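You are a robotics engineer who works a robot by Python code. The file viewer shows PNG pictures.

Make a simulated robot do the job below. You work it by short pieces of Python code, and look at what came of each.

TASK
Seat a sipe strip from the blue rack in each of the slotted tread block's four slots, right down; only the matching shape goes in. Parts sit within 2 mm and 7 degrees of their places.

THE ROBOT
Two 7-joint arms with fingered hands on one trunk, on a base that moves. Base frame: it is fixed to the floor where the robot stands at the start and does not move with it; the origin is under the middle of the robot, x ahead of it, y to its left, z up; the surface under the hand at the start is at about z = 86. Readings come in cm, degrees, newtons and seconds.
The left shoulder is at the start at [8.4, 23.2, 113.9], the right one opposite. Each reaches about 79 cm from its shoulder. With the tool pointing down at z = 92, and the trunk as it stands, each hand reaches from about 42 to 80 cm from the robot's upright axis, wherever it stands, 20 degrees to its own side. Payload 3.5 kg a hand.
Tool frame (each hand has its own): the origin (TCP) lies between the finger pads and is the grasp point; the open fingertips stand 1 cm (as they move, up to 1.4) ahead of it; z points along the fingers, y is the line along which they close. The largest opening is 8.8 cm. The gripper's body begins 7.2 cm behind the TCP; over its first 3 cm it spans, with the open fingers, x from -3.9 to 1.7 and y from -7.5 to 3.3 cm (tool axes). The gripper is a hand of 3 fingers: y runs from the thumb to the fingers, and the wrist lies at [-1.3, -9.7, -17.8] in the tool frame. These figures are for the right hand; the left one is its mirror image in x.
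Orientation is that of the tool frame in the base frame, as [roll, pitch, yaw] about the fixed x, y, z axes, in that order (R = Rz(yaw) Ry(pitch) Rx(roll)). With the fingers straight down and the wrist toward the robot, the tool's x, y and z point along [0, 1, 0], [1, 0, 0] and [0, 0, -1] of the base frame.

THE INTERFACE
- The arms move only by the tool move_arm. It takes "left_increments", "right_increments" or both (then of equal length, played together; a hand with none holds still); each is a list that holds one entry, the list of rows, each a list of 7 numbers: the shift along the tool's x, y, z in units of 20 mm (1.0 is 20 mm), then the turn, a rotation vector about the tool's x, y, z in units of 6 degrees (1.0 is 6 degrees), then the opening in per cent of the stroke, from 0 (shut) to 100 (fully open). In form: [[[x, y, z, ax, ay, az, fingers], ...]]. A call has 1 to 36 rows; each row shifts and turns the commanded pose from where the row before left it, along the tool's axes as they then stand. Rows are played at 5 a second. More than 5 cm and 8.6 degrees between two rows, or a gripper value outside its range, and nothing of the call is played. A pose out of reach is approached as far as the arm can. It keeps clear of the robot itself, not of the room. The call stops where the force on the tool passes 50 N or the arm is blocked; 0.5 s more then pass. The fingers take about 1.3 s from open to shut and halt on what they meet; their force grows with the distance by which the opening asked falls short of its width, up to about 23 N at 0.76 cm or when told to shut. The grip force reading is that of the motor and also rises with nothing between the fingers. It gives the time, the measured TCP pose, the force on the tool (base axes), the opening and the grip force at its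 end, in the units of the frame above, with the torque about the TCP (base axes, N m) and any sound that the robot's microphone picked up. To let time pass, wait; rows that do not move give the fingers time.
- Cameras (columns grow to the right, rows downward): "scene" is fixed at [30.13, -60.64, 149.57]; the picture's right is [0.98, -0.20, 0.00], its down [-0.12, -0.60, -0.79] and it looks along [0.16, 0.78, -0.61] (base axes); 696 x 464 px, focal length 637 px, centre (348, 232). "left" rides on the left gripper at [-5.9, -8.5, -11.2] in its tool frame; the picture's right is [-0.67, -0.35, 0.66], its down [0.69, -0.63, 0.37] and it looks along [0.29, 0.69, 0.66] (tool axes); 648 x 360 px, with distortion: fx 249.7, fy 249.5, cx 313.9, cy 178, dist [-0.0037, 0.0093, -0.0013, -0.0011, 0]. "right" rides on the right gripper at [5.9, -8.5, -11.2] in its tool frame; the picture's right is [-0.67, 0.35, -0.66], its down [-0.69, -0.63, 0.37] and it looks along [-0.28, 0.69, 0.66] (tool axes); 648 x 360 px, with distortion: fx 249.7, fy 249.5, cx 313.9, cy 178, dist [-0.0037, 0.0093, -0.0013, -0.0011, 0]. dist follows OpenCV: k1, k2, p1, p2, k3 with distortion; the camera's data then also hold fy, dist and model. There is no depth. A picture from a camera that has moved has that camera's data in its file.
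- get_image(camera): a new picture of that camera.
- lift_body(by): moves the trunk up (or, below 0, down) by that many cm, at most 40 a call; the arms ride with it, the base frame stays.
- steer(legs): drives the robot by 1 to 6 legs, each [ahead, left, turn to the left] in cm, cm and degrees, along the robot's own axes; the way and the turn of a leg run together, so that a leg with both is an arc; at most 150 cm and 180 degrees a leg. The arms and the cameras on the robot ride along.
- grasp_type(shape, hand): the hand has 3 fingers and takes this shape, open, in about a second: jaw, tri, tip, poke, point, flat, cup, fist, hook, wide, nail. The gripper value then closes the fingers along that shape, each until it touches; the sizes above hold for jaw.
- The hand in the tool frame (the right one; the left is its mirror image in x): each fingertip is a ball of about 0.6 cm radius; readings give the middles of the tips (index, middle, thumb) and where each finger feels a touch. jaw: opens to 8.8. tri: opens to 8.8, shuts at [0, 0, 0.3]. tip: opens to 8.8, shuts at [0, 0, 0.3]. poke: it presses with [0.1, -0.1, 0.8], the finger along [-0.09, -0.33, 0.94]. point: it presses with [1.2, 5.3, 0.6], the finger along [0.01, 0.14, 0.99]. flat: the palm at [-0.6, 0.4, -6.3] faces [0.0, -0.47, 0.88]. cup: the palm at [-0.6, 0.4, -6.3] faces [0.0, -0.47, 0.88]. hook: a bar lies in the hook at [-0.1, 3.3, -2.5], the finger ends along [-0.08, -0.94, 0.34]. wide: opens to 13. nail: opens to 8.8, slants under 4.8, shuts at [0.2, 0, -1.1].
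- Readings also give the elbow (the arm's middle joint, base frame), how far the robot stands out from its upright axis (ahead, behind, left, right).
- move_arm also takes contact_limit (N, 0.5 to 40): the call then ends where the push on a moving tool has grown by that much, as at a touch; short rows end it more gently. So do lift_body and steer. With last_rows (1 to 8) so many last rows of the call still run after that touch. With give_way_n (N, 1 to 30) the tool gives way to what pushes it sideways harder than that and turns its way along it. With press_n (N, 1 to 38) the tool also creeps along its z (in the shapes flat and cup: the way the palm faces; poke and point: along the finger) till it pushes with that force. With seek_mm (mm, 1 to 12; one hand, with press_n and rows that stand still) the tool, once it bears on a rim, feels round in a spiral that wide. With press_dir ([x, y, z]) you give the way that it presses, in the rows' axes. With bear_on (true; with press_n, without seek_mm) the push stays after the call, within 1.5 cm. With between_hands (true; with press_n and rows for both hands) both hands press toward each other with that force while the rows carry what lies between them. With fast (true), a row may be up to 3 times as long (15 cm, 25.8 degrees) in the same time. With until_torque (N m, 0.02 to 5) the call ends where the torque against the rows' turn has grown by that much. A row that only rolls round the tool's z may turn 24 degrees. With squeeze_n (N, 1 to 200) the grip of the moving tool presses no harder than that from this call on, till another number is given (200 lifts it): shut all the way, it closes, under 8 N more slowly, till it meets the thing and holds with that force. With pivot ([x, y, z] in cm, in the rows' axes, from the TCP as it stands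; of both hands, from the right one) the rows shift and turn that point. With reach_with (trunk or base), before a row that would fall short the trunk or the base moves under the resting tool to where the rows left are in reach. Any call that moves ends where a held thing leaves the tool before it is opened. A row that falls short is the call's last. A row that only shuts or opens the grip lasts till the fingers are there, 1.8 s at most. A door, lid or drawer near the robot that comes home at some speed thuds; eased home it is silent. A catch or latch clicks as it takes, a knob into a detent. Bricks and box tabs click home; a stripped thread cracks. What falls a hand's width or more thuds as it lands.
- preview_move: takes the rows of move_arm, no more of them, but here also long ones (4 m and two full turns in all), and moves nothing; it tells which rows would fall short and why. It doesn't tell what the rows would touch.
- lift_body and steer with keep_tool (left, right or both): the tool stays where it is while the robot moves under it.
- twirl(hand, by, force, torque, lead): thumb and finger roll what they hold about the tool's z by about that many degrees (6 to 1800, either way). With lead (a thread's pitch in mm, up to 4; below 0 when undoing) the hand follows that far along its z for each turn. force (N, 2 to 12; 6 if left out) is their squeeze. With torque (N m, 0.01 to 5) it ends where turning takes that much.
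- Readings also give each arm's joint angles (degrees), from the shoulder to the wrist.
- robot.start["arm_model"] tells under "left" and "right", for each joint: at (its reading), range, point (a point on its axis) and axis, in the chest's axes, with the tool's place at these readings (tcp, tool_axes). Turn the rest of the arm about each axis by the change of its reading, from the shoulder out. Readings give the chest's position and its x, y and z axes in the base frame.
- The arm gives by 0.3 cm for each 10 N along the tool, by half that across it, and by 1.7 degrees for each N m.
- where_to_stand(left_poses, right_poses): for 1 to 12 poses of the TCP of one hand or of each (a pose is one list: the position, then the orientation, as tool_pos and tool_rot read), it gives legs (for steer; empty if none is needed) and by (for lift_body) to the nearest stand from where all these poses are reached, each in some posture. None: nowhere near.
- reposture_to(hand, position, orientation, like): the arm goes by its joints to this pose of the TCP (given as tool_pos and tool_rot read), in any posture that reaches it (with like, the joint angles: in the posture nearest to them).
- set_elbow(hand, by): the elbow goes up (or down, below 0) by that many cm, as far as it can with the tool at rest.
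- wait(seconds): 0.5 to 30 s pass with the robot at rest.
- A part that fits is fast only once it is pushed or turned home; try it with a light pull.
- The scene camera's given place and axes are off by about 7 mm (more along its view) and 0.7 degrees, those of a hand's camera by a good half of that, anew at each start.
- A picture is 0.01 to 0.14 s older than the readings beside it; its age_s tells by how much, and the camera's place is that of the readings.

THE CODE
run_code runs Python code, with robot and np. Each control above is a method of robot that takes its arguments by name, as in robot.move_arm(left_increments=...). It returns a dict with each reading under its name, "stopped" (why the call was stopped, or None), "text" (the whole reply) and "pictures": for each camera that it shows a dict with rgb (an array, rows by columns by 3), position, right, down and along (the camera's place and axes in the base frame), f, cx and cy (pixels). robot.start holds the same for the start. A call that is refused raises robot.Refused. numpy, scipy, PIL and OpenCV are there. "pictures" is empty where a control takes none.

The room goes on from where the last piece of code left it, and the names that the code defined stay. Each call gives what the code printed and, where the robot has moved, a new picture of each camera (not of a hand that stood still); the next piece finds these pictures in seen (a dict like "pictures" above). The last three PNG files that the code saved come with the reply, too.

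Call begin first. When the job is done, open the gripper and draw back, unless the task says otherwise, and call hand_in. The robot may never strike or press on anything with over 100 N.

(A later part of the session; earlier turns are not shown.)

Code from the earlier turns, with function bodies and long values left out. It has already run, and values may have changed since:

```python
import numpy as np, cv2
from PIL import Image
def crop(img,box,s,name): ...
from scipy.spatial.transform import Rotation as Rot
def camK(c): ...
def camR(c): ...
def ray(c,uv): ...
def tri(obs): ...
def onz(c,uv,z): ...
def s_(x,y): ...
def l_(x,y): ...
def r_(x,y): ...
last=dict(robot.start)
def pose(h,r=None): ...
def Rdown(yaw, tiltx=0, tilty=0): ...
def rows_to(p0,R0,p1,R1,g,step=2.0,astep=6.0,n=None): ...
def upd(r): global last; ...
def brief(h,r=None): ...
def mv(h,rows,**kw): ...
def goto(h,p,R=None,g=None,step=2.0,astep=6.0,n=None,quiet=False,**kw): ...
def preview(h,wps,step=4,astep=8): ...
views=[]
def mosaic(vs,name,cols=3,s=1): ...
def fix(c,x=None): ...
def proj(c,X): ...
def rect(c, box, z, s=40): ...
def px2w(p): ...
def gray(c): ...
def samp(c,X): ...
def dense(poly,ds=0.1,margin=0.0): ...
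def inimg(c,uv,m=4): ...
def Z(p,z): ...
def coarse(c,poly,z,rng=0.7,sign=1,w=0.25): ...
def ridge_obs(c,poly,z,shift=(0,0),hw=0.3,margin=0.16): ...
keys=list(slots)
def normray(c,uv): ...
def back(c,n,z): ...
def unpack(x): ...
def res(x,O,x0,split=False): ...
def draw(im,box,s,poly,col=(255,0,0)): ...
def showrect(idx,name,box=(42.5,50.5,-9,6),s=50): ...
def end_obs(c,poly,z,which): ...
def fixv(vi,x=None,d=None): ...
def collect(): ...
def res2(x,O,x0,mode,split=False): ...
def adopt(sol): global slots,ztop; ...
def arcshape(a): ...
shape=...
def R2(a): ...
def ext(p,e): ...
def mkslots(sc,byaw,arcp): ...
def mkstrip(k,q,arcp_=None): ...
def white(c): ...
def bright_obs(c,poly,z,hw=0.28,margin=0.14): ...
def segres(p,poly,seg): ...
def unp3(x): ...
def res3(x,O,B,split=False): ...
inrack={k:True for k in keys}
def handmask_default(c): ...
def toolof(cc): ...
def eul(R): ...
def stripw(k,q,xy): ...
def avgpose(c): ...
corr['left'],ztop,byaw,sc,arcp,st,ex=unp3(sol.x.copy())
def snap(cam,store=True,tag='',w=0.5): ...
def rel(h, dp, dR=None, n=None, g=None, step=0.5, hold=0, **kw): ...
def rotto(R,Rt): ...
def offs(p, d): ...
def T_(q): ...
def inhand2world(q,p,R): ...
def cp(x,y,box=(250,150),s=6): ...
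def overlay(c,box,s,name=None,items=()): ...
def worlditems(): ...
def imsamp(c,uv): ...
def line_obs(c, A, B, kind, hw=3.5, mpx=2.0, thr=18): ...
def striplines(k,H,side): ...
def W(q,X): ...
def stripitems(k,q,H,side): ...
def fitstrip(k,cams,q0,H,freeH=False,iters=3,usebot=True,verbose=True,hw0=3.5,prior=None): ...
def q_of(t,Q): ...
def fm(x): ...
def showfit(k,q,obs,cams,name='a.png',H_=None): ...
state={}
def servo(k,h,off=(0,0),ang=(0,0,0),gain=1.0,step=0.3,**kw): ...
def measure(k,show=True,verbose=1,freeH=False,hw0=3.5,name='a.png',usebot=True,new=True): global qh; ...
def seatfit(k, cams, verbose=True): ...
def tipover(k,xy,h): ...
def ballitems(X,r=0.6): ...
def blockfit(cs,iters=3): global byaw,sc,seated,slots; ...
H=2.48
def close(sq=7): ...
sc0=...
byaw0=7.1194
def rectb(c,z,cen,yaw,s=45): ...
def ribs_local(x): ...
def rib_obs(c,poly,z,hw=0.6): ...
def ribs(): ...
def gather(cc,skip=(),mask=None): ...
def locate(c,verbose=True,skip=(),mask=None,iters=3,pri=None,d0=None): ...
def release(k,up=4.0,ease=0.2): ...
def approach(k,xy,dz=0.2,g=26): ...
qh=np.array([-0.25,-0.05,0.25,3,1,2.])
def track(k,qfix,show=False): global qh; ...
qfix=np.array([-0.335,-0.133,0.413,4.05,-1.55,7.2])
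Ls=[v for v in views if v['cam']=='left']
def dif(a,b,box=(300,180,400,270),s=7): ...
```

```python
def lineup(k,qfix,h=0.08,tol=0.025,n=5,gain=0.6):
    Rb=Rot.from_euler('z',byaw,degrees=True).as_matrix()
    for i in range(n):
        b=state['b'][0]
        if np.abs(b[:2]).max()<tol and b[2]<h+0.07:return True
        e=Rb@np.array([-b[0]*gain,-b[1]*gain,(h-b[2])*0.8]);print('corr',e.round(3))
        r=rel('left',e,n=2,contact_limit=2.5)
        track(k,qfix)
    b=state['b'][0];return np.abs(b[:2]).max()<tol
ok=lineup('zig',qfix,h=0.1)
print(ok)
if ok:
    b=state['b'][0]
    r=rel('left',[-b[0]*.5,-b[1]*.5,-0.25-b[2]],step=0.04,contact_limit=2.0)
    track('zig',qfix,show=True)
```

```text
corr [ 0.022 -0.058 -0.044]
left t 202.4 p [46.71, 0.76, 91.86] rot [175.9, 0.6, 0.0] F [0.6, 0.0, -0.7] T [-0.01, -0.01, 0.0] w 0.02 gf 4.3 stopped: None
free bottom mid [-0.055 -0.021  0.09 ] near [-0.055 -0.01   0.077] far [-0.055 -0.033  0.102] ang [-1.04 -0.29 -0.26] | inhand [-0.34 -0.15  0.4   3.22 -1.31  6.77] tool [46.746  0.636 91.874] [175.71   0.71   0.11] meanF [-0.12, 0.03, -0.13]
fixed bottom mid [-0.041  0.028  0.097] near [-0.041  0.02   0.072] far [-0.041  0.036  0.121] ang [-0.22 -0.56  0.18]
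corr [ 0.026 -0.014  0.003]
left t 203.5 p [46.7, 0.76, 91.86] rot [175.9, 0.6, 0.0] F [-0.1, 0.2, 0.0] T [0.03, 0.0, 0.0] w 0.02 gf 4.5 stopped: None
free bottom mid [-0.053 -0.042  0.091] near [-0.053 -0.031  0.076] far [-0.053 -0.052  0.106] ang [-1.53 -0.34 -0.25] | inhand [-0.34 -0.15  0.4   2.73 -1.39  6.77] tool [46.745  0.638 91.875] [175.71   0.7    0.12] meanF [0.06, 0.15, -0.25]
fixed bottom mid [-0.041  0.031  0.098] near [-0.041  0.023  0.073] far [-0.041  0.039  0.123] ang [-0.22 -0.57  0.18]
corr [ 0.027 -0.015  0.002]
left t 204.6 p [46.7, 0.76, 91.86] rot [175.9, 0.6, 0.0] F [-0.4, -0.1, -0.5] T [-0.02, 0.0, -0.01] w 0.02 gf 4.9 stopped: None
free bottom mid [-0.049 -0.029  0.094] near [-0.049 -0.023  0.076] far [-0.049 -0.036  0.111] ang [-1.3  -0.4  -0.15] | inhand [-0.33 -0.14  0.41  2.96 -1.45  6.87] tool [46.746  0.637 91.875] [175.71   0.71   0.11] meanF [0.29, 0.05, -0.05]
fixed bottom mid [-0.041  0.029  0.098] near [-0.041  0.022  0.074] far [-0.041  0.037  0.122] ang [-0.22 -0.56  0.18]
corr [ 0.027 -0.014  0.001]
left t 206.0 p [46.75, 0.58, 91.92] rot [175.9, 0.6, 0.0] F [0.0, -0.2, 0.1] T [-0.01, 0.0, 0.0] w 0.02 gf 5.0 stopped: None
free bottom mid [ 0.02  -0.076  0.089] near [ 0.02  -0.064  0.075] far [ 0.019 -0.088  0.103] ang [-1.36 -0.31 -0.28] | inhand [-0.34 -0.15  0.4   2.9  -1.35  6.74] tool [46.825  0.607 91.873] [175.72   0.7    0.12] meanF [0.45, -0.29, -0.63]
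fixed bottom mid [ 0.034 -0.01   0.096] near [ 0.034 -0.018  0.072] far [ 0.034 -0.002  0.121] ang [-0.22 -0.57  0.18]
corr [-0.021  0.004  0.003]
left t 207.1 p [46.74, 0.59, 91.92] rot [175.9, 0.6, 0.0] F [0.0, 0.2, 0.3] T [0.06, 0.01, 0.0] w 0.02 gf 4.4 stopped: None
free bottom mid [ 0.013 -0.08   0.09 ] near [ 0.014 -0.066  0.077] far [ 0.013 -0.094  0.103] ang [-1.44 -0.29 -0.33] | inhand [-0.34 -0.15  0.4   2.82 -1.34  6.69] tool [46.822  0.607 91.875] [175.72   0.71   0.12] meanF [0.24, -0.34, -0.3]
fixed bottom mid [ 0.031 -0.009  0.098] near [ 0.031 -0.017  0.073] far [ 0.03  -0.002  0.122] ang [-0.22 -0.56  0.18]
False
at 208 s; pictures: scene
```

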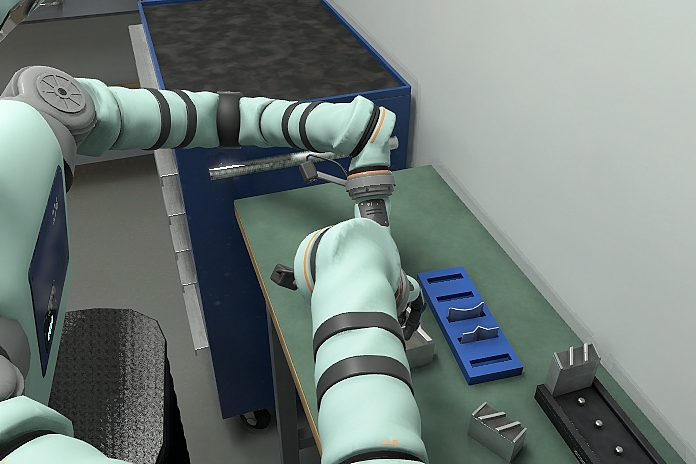

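```python
r=rel('left',[-0.008,0.008,-0.36],step=0.04,contact_limit=2.0)
track('zig',qfix,show=True)
```

```text
left t 209.8 p [46.81, 0.6, 91.57] rot [175.9, 0.6, 0.0] F [-0.4, 0.2, -0.7] T [0.0, 0.01, 0.0] w 0.02 gf 4.8 stopped: None
free bottom mid [ 0.017 -0.07  -0.329] near [ 0.017 -0.048 -0.301] far [ 0.017 -0.092 -0.357] ang [ 0.1   0.65 -0.5 ] | inhand [-0.33 -0.16  0.41  4.3  -0.3   6.57] tool [46.861  0.567 91.454] [175.71   0.71   0.11] meanF [0.0, 0.35, -0.01]
fixed bottom mid [ 0.065 -0.055 -0.323] near [ 0.065 -0.062 -0.348] far [ 0.064 -0.047 -0.299] ang [-0.22 -0.56  0.17]
at 210 s; pictures: scene, left, a.png
```

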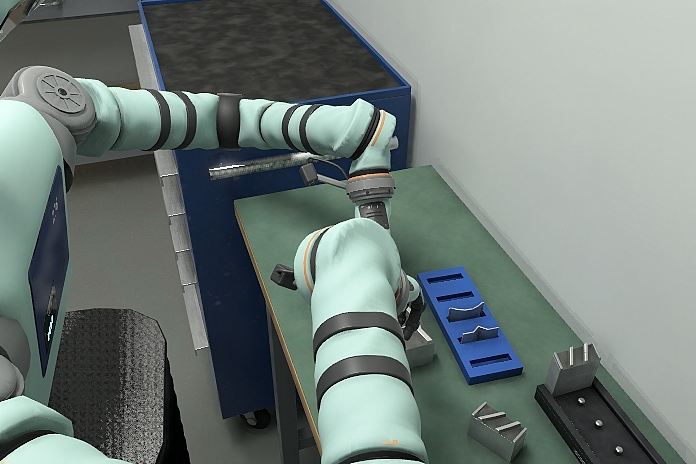

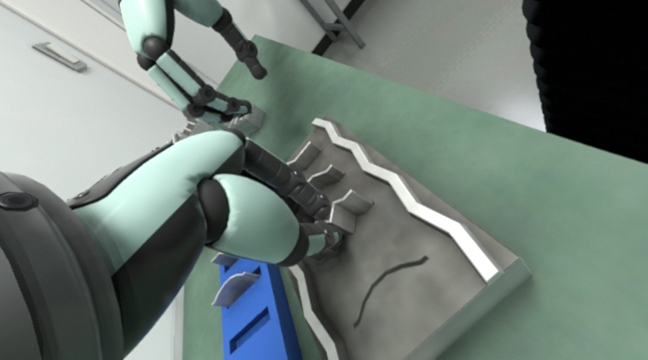

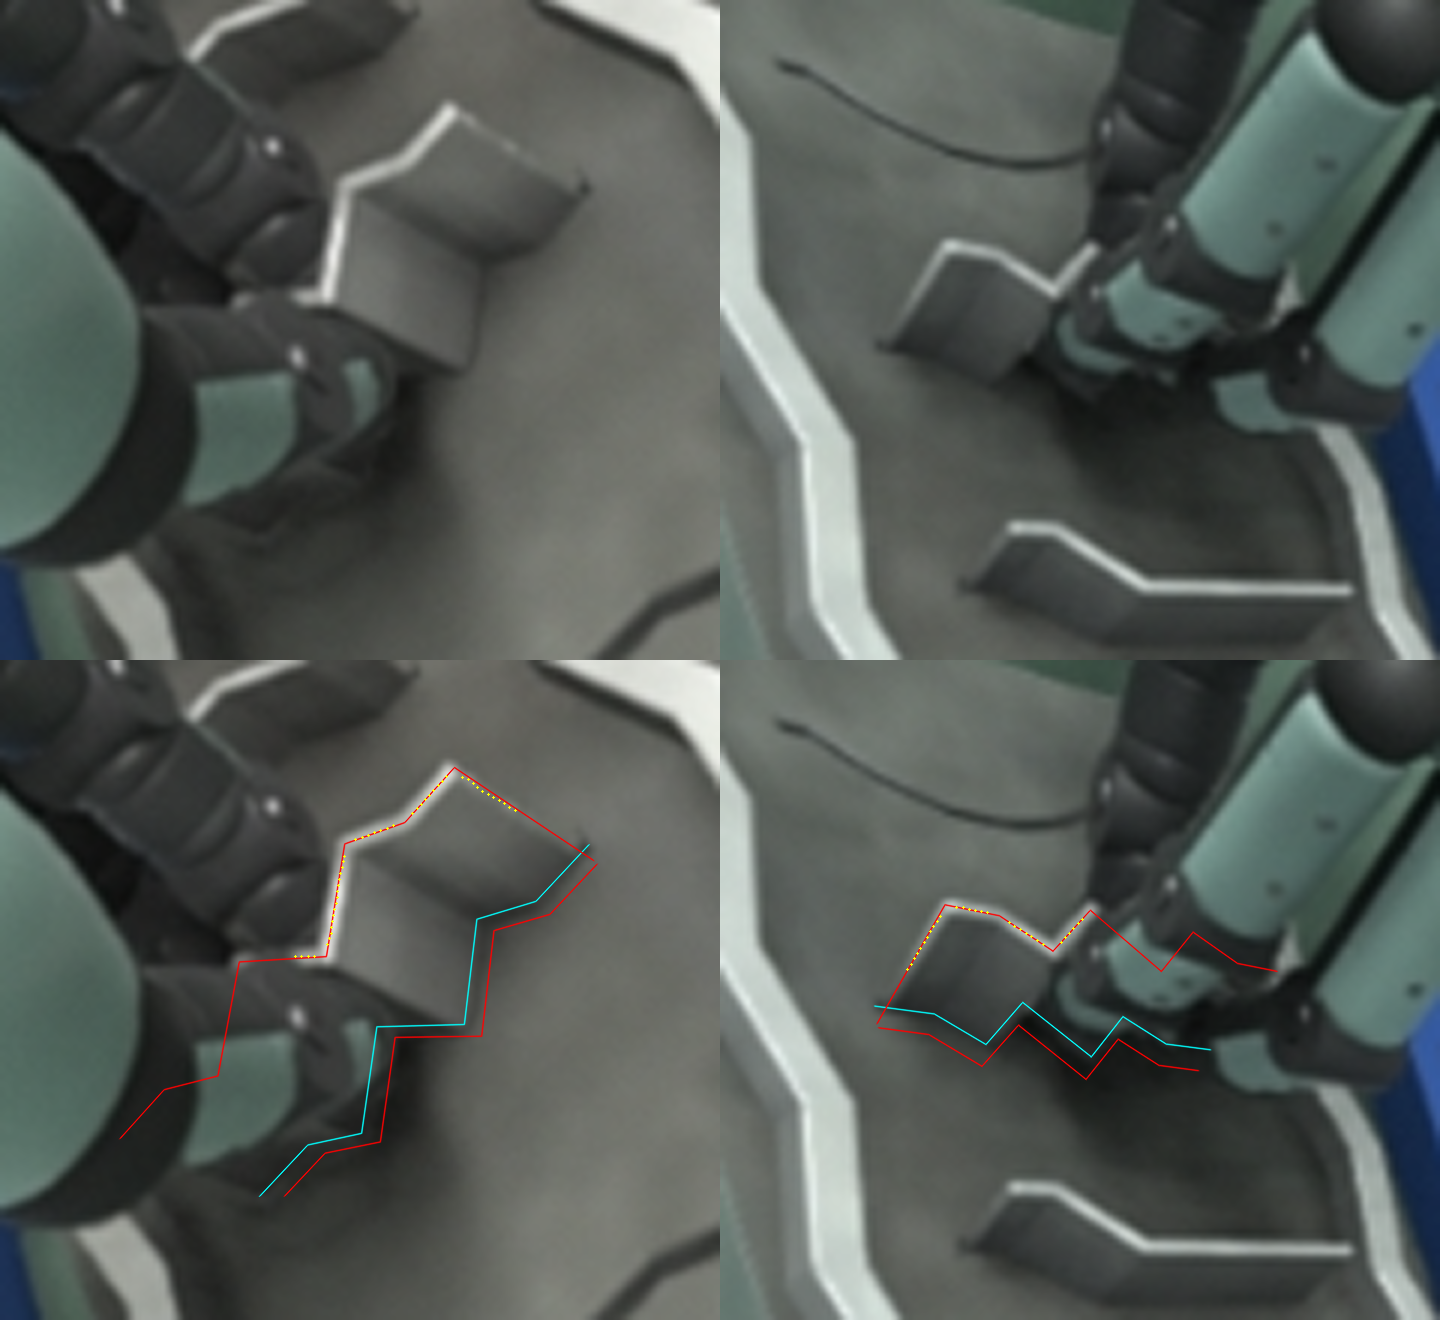

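```python
r=rel('left',[-0.04,0.03,-0.72],step=0.05,contact_limit=3);print(r['left_fingertips'],r.get('left_touch'))
track('zig',qfix,show=True)
```

```text
left t 213.5 p [46.81, 0.65, 90.94] rot [175.9, 0.6, 0.0] F [0.1, -0.6, 0.3] T [-0.01, -0.01, 0.03] w 0.02 gf 4.9 stopped: None
[[-0.52, 0.52, 0.33], [0.97, 0.46, 0.21], [-0.06, -0.45, 0.15]] [[-0.29, 0.16, 0.31], [0.45, 0.14, 0.16], [-0.05, -0.06, 0.25]]
free bottom mid [-0.01  -0.04  -0.996] near [-0.009 -0.009 -0.961] far [-0.01  -0.07  -1.032] ang [-1.34  0.82 -0.69] | inhand [-0.34 -0.16  0.4   2.87 -0.18  6.37] tool [46.848  0.652 90.793] [175.69   0.68   0.12] meanF [-0.27, -0.41, 0.7]
fixed bottom mid [ 0.063  0.03  -0.984] near [ 0.064  0.022 -1.009] far [ 0.063  0.039 -0.958] ang [-0.25 -0.59  0.19]
at 214 s; pictures: scene, left, a.png
```

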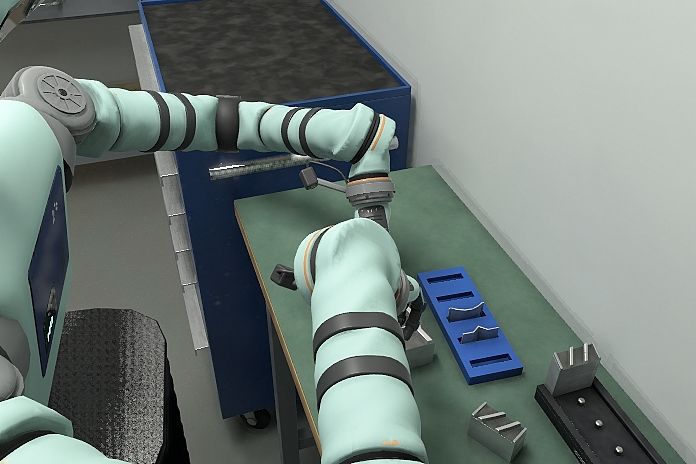

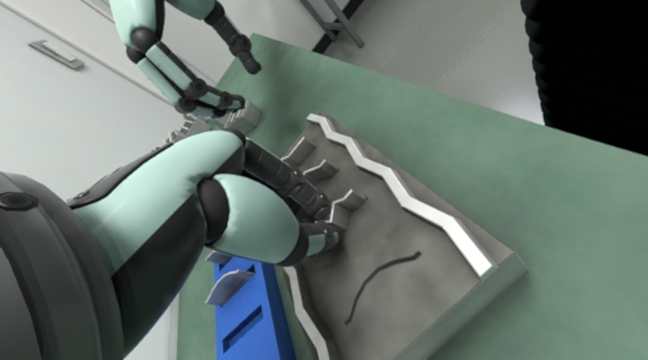

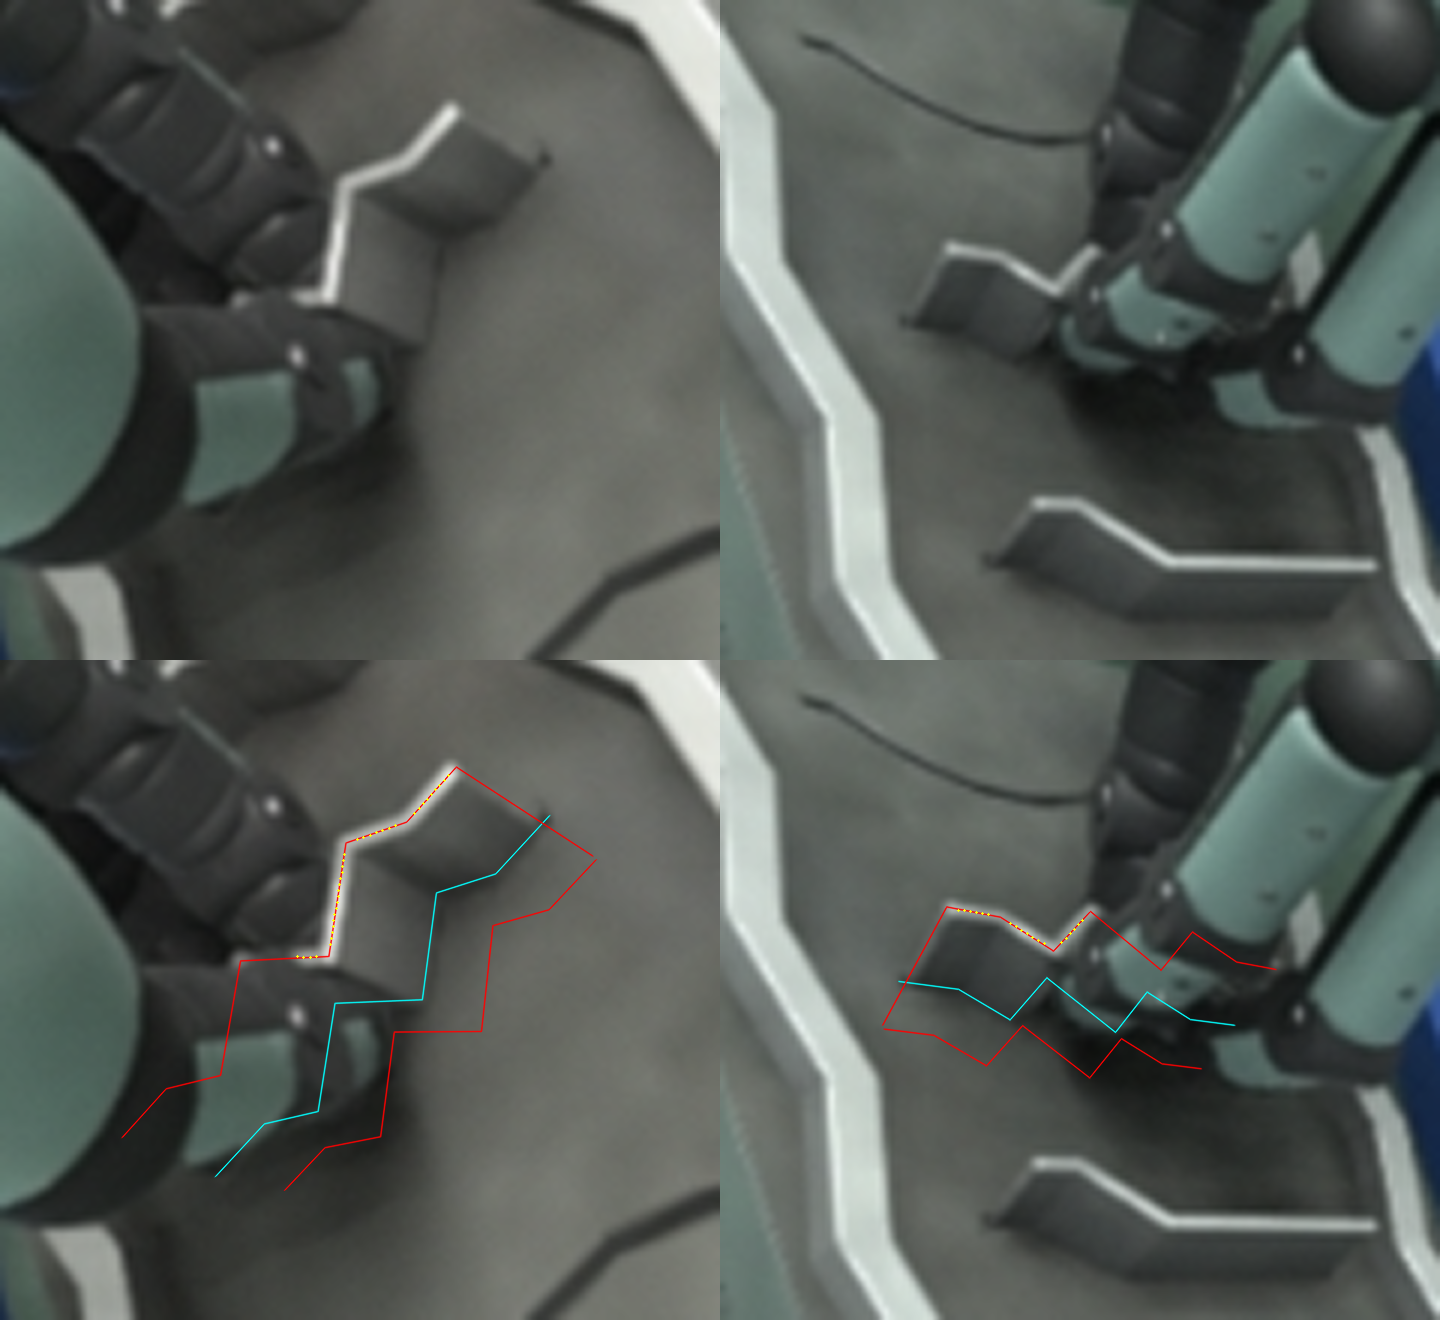

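```python
r=rel('left',[0,0,-0.14],n=3,hold=3);print(r.get('left_mean force'),r.get('left_touch'))
measure('zig',usebot=False,show=False)
release('zig',ease=0.22)
```

```text
left t 215.3 p [46.8, 0.62, 90.95] rot [176.0, 0.6, 0.0] F [0.4, 1.2, 4.6] T [0.03, -0.01, -0.02] w 0.02 gf 7.2 stopped: None
[-0.11, 1.14, 4.76] [[-0.28, 0.13, 0.25], [0.53, 0.13, 0.22], [-0.11, -0.29, 0.57]]
bottom mid [-0.003 -0.039 -1.   ] near [-0.002 -0.01  -0.966] far [-0.003 -0.068 -1.035] ang [-0.73  0.79 -0.66] | inhand [-0.32 -0.14  0.38  3.45 -0.16  6.4 ] tool [46.837  0.617 90.804] [175.73   0.67   0.12] meanF [-0.35, 1.17, 4.8]
left t 217.4 p [46.8, 0.63, 90.92] rot [175.9, 0.6, 0.0] F [-0.7, -0.1, 0.9] T [0.02, -0.05, -0.01] w 0.03 gf 4.9 stopped: None
left t 219.7 p [46.81, 0.62, 90.88] rot [176.0, 0.6, 0.0] F [0.5, -0.8, 3.7] T [0.04, 0.0, 0.0] w 2.15 gf 0.0 stopped: None
[[-0.46, 1.49, 0.32], [0.89, 1.29, 0.24], [0.05, -1.82, 0.24]] [None, None, [-0.29, -2.04, 1.02]]
left t 222.2 p [46.78, 0.49, 94.86] rot [176.0, 0.8, -0.5] F [0.1, -0.3, -0.2] T [0.01, 0.02, 0.02] w 1.94 gf 0.0 stopped: None
locate left [ 0.065  0.097 -0.029  0.07  -0.206 -0.085] [('slot arc', 42, 0.03), ('rack arc', 33, 0.07), ('seat off', 25, 0.04), ('seat mid', 22, 0.03), ('rib0', 56, 0.05), ('rib1', 19, 0.06)]
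locate right [0.125 0.009 0.065 0.044 0.003 0.129] [('slot arc', 42, 0.08), ('rack arc', 36, 0.05), ('seat off', 47, 0.06), ('seat mid', 47, 0.06), ('rib0', 52, 0.04), ('rib1', 40, 0.08)]
zig top: off [ 0.037 -0.001] proud 1.5 ends [1.501 1.499] ang [-0.23  0.01 -0.07] n 112 med 0.04
at 223 s; pictures: scene, left
```

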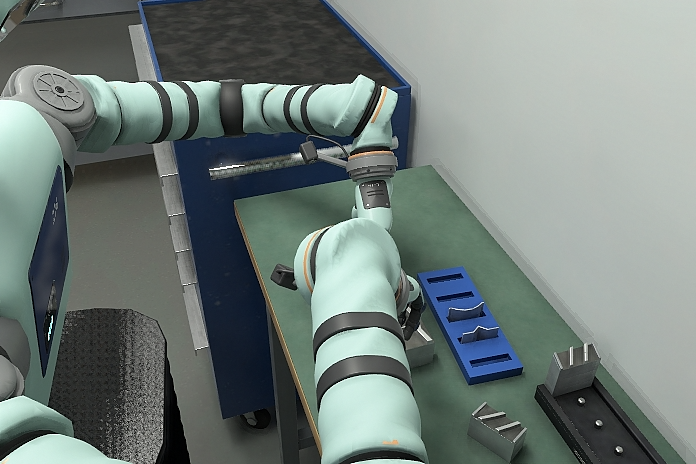

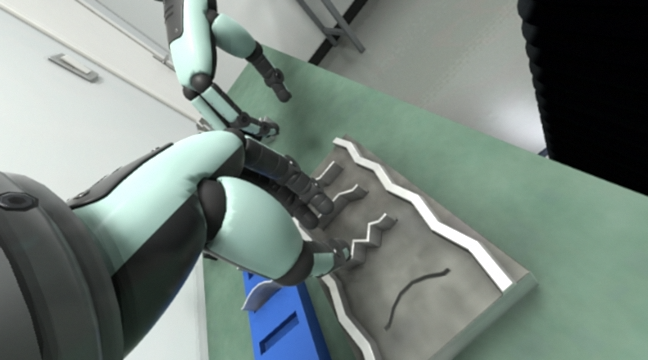

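```python
for i in range(16):
    c=fixv(i);print(i,[((c['position'][:2]-sc0[k])@R2(byaw0)).round(1).tolist() for k in keys],round(c['position'][2]-ztop,1))
ims=[]
for i,k in [(3,'off'),(5,'off'),(4,'mid'),(6,'zig'),(15,'arc'),(13,'arc')]:
    c=fixv(i);xs=np.arange(-3.2,3.2,1/110);ys=np.arange(1,-1,-1/110);X,Y=np.meshgrid(xs,ys)
    uv=proj(c,Z(np.c_[X.ravel(),Y.ravel()]@R2(byaw0).T+sc0[k],ztop)).astype(np.float32).reshape(*X.shape,2)
    ims.append(np.clip(cv2.remap(c['rgb'],uv[...,0],uv[...,1],cv2.INTER_CUBIC)*1.6,0,255).astype(np.uint8))
Image.fromarray(np.vstack([np.hstack(ims[i:i+2]) for i in (0,2,4)])).save('b.png')
approach('arc',(-0.15,-0.38),dz=0.15)
```

```text
0 [[-0.5, 9.9], [-0.5, 13.9], [-0.6, 17.9], [-0.5, 21.9]] 25.7
1 [[-2.3, 3.9], [-2.3, 7.9], [-2.3, 11.9], [-2.2, 15.9]] 17.5
2 [[-3.1, -3.1], [-3.1, 0.9], [-3.1, 4.9], [-3.1, 8.9]] 17.5
3 [[1.5, -6.5], [1.5, -2.5], [1.5, 1.5], [1.5, 5.5]] 18.5
4 [[7.9, -9.4], [7.9, -5.5], [7.9, -1.5], [7.9, 2.5]] 17.7
5 [[8.8, -3.2], [8.8, 0.8], [8.8, 4.8], [8.8, 8.8]] 17.4
6 [[9.6, 2.4], [9.6, 6.4], [9.6, 10.4], [9.6, 14.4]] 17.5
7 [[4.7, 0.4], [4.7, 4.4], [4.7, 8.4], [4.7, 12.4]] 19.5
8 [[-2.9, 2.3], [-2.9, 6.3], [-2.9, 10.3], [-2.9, 14.2]] 18.6
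9 [[-3.8, -2.4], [-3.8, 1.6], [-3.8, 5.6], [-3.8, 9.6]] 20.5
10 [[-4.4, -1.6], [-4.4, 2.4], [-4.4, 6.4], [-4.4, 10.4]] 20.8
11 [[3.2, 1.7], [3.2, 5.7], [3.2, 9.7], [3.2, 13.7]] 20.5
12 [[3.5, 2.3], [3.5, 6.3], [3.5, 10.3], [3.5, 14.3]] 21.2
13 [[-4.4, 0.9], [-4.4, 4.9], [-4.4, 8.9], [-4.4, 12.9]] 16.6
14 [[7.7, 2.4], [7.7, 6.4], [7.7, 10.4], [7.7, 14.4]] 19.6
15 [[0.9, 4.9], [0.9, 8.9], [0.9, 12.9], [0.9, 16.9]] 18.2
left t 224.9 p [59.28, -4.34, 95.63] rot [-179.9, -0.1, 2.1] F [0.6, 0.2, 0.6] T [0.0, 0.0, -0.04] w 2.44 gf 0.0 stopped: None
left t 227.2 p [59.55, -4.24, 90.99] rot [-179.9, -0.2, 2.2] F [0.4, -0.7, -0.1] T [-0.01, -0.02, 0.04] w 2.44 gf 0.1 stopped: None
locate left [-0.035  0.058 -0.017 -0.026 -0.035  0.032] [('rack arc', 27, 0.19), ('seat off', 46, 0.06), ('seat mid', 43, 0.04), ('rack vee', 22, 0.04), ('rib1', 39, 0.08)]
[0.196 0.129 1.901] [-179.86   -0.28    2.17] [[-0.65, 1.75, 0.26], [0.86, 1.7, 0.32], [0.01, -1.8, 0.2]]
left t 229.1 p [59.25, -4.29, 88.95] rot [179.8, -0.1, 1.8] F [1.0, 0.1, 0.2] T [-0.02, 0.01, -0.01] w 2.44 gf 0.1 stopped: None
locate left [-0.073 -0.016 -0.072  0.015  0.019 -0.13 ] [('rack arc', 30, 0.28), ('seat off', 32, 0.05), ('seat mid', 29, 0.06), ('rack vee', 13, 0.47), ('rib1', 38, 0.06)]
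[-0.046  0.06  -0.028] [179.77   0.     1.82]
left t 230.2 p [59.36, -4.37, 89.22] rot [179.8, -0.1, 1.8] F [-0.6, 0.0, -0.2] T [-0.01, 0.04, 0.04] w 2.44 gf 0.1 stopped: None
locate left [ 0.072  0.096  0.006  0.034 -0.112 -0.112] [('rack arc', 30, 0.19), ('seat off', 31, 0.05), ('seat mid', 28, 0.06), ('rack vee', 13, 0.07), ('rib1', 38, 0.07)]
[0.033 0.012 0.042] [179.69  -0.1    1.84]
at 231 s; pictures: scene, left, b.png, a.png
```

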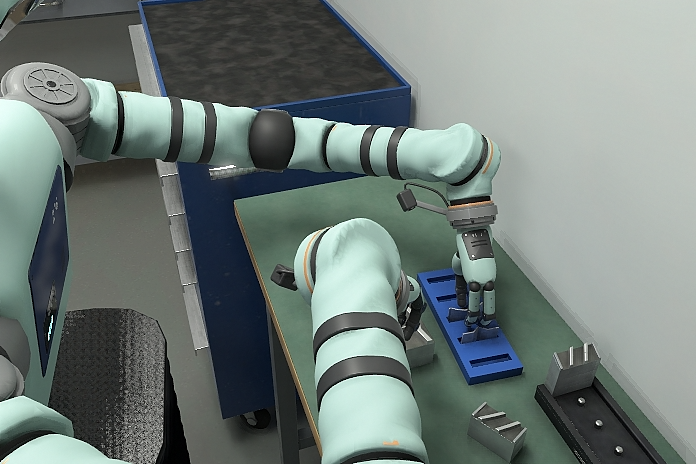

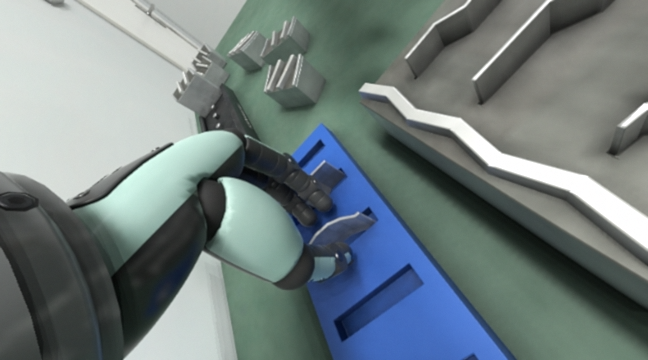

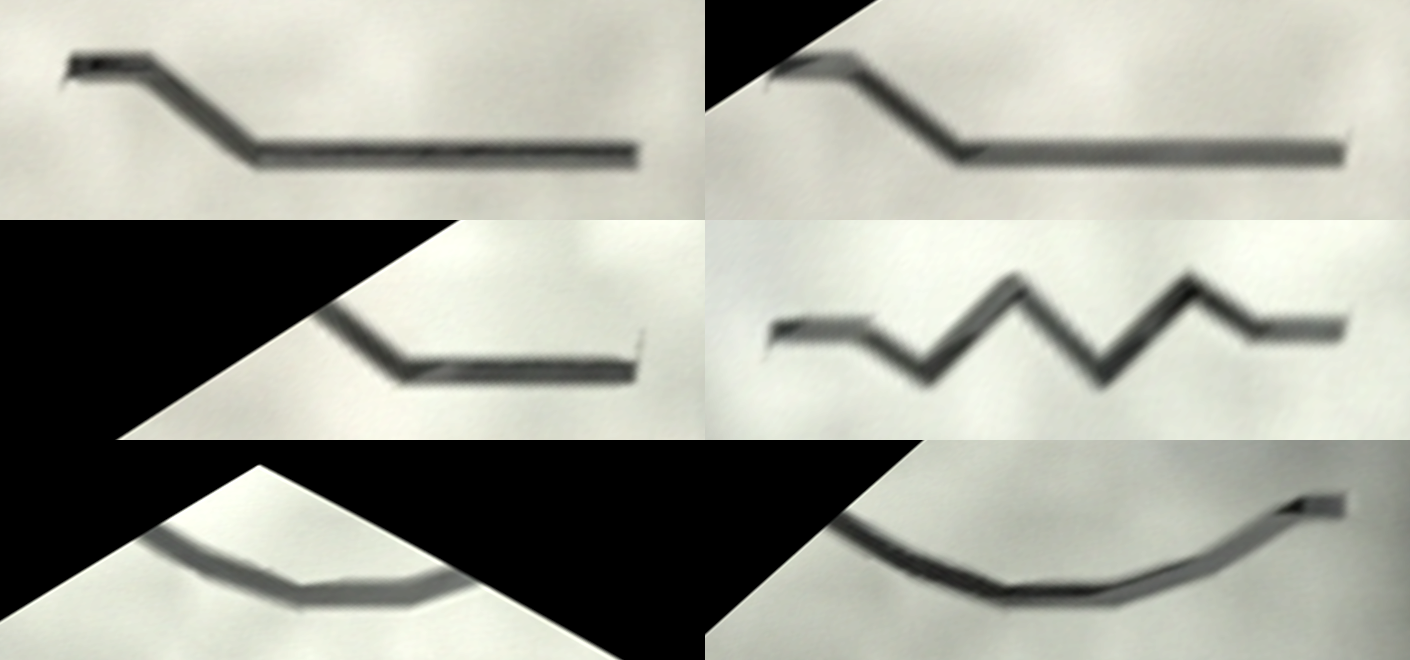

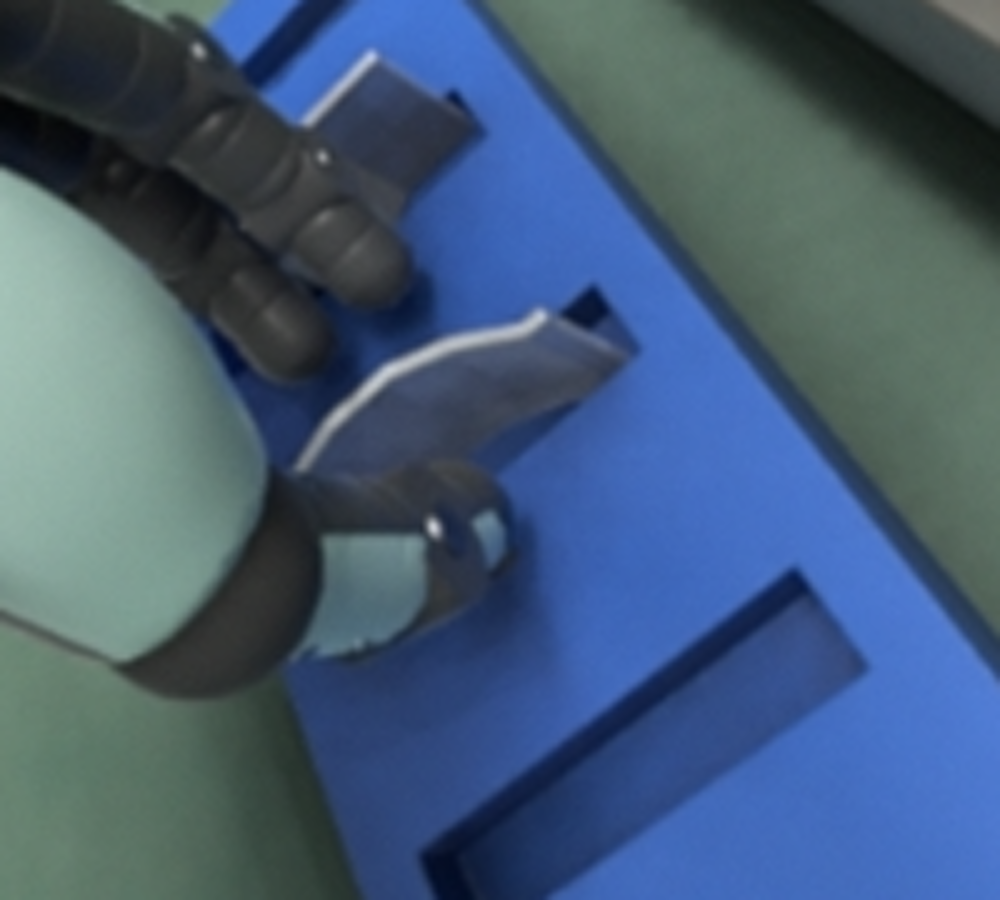

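```python
rel('left',[0,0,-0.07],n=2)
close()
c=snap('left');crop(c['rgb'],(250,150,450,330),5,'a.png')
inrack['arc']=False
r=rel('left',[0,0,1.3],step=0.15,contact_limit=4);print(r['left_fingertips'],r.get('left_touch'))
c=snap('left');crop(c['rgb'],(250,150,450,330),5,'b.png')
```

```text
left t 231.2 p [59.41, -4.41, 89.07] rot [179.8, -0.1, 1.8] F [-0.2, 0.0, 0.4] T [-0.01, 0.02, -0.02] w 2.44 gf 0.1 stopped: None
left t 234.0 p [59.41, -4.43, 89.07] rot [179.8, -0.1, 1.8] F [-0.3, -0.4, -0.1] T [-0.02, 0.0, -0.03] w 0.0 gf 7.0 stopped: None
[[-0.43, 0.4, 0.35], [0.99, 0.38, 0.34], [-0.02, -0.52, 0.17]] [[-0.38, 0.15, 0.3], [0.89, -0.06, 0.25], [-0.06, 0.0, 0.32]]
left t 236.6 p [59.27, -4.27, 90.34] rot [179.8, -0.1, 1.8] F [0.2, -0.2, 0.3] T [-0.01, 0.02, -0.04] w 0.0 gf 7.0 stopped: None
[[-0.43, 0.4, 0.35], [0.92, 0.35, 0.3], [-0.02, -0.52, 0.17]] [[-0.35, 0.02, 0.26], [0.8, 0.03, 0.16], [0.03, -0.09, 0.29]]
at 237 s; pictures: scene, left, a.png, b.png
```

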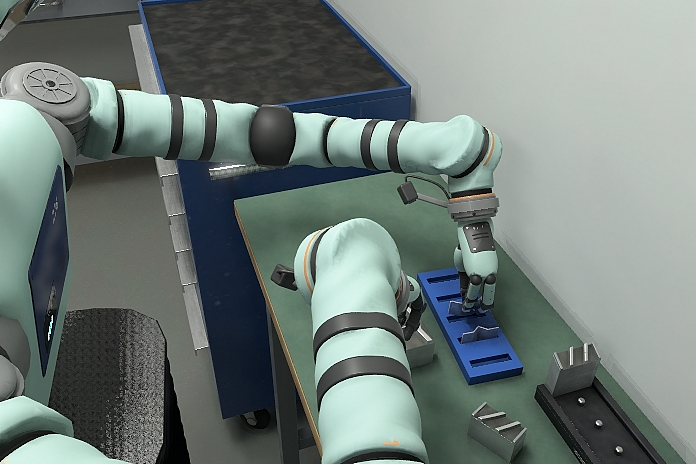

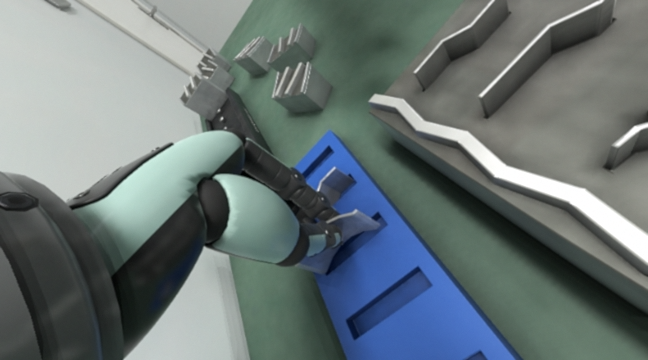

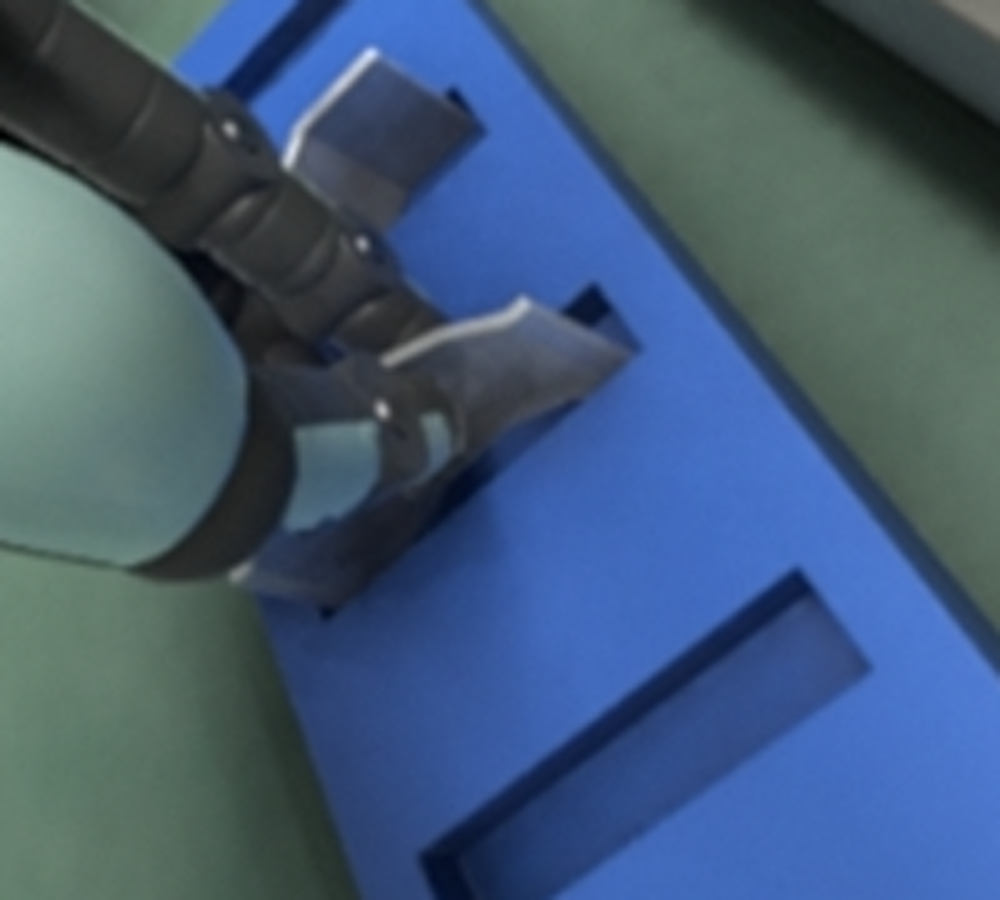

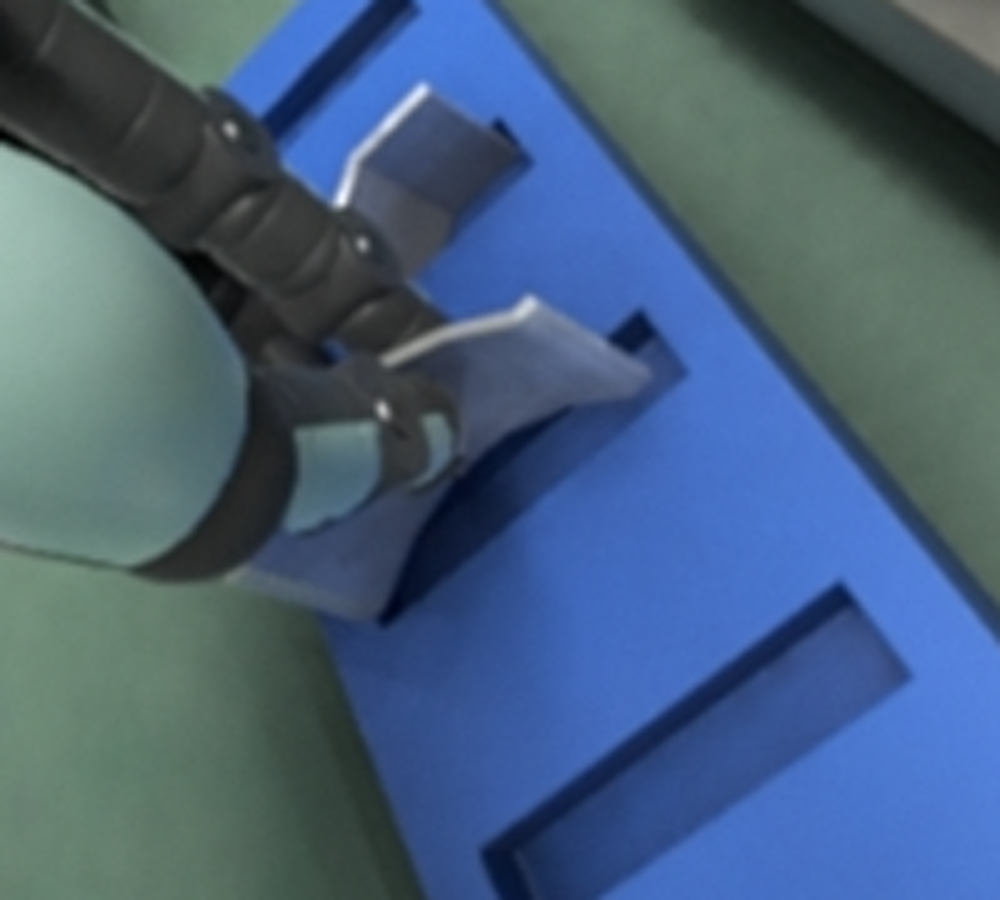

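```python
r=rel('left',[0,0,5.3],step=0.5,contact_limit=4)
pt=np.r_[sc['arc']+R2(byaw)@[-0.15,-0.33],95.6]
goto('left',[57,2,95.6],step=1.0)
goto('left',pt,Rdown(-90+byaw-2),step=1.0)
goto('right',[45.5,-9.5,96.3],Rdown(40),step=1.2,contact_limit=4)
goto('left',pt-[0,0,1.9],Rdown(-90+byaw-2),step=0.5,contact_limit=3)
print(last['left_fingertips'],last.get('left_touch'))
qh=np.array([0.15,0.3,0.25,5,0,2.])
measure('arc',verbose=2,hw0=5,name='b.png')
```

```text
left t 239.8 p [59.4, -4.36, 95.54] rot [179.8, -0.1, 1.8] F [-0.1, -0.2, -0.7] T [0.01, 0.01, -0.01] w 0.0 gf 7.3 stopped: None
left t 241.7 p [56.9, 1.98, 95.6] rot [179.8, 0.3, 1.4] F [-0.4, -0.4, -0.4] T [-0.03, 0.01, 0.0] w 0.0 gf 6.9 stopped: None
left t 244.9 p [45.95, 4.07, 95.64] rot [-180.0, 0.0, 5.6] F [0.4, 0.5, -0.9] T [-0.02, 0.0, -0.01] w 0.0 gf 7.2 stopped: None
right t 246.9 p [45.63, -9.55, 96.38] rot [-180.0, -0.2, 130.2] F [0.6, -1.2, 0.6] T [0.0, 0.01, 0.02] w 2.77 gf 0.0 stopped: None
left t 248.0 p [45.86, 4.18, 93.62] rot [180.0, -0.2, 5.1] F [-0.1, -0.4, -0.5] T [-0.02, 0.02, 0.04] w 0.0 gf 7.0 stopped: None
[[-0.43, 0.4, 0.35], [0.84, 0.57, 0.26], [0.04, -0.51, 0.28]] [[-0.38, 0.12, 0.29], [0.74, 0.11, 0.3], [-0.05, -0.08, 0.28]]
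locate left [ 0.01   0.064  0.017  0.181 -0.089 -0.195] [('slot arc', 40, 0.08), ('seat zig', 20, 0.06), ('seat off', 31, 0.03), ('seat mid', 31, 0.03), ('rib0', 56, 0.03), ('rib1', 12, 0.06)]
locate right [-0.023  0.031 -0.071  0.203  0.135  0.025] [('slot arc', 32, 0.08), ('seat zig', 47, 0.03), ('seat off', 47, 0.05), ('seat mid', 47, 0.07), ('rib0', 56, 0.04), ('rib1', 43, 0.08)]
strip [46.002  4.514 93.864  4.313  0.326  4.522  2.48 ] sd [0.006 0.008 0.008 0.229 0.241 0.238 0.6  ]
[('l', 'top0', 2, -0.09), ('l', 'top1', 12, 0.07), ('l', 'top2', 10, -0.01), ('l', 'end', 19, 0.11), ('l', 'bot2', 8, 0.1), ('l', 'bot3', 10, 0.17), ('l', 'bot4', 8, -0.19), ('l', 'bot5', 12, -0.21), ('r', 'top1', 13, 0.03), ('r', 'top2', 7, -0.26), ('r', 'end', 21, 0.04), ('r', 'bot1', 5, 0.13), ('r', 'bot2', 9, -0.08), ('r', 'bot3', 8, 0.07), ('r', 'bot5', 3, 0.25)]
bottom mid [0.025 0.229 1.668] near [0.046 0.344 1.705] far [0.041 0.112 1.692] ang [ 4.32  0.06 -2.67] | inhand [ 0.12  0.28  0.21  4.56  0.25 -0.62] tool [45.909  4.223 93.654] [179.76  -0.12   5.14] meanF [0.33, 0.35, -0.11]
at 249 s; pictures: scene, right, left, b.png
```

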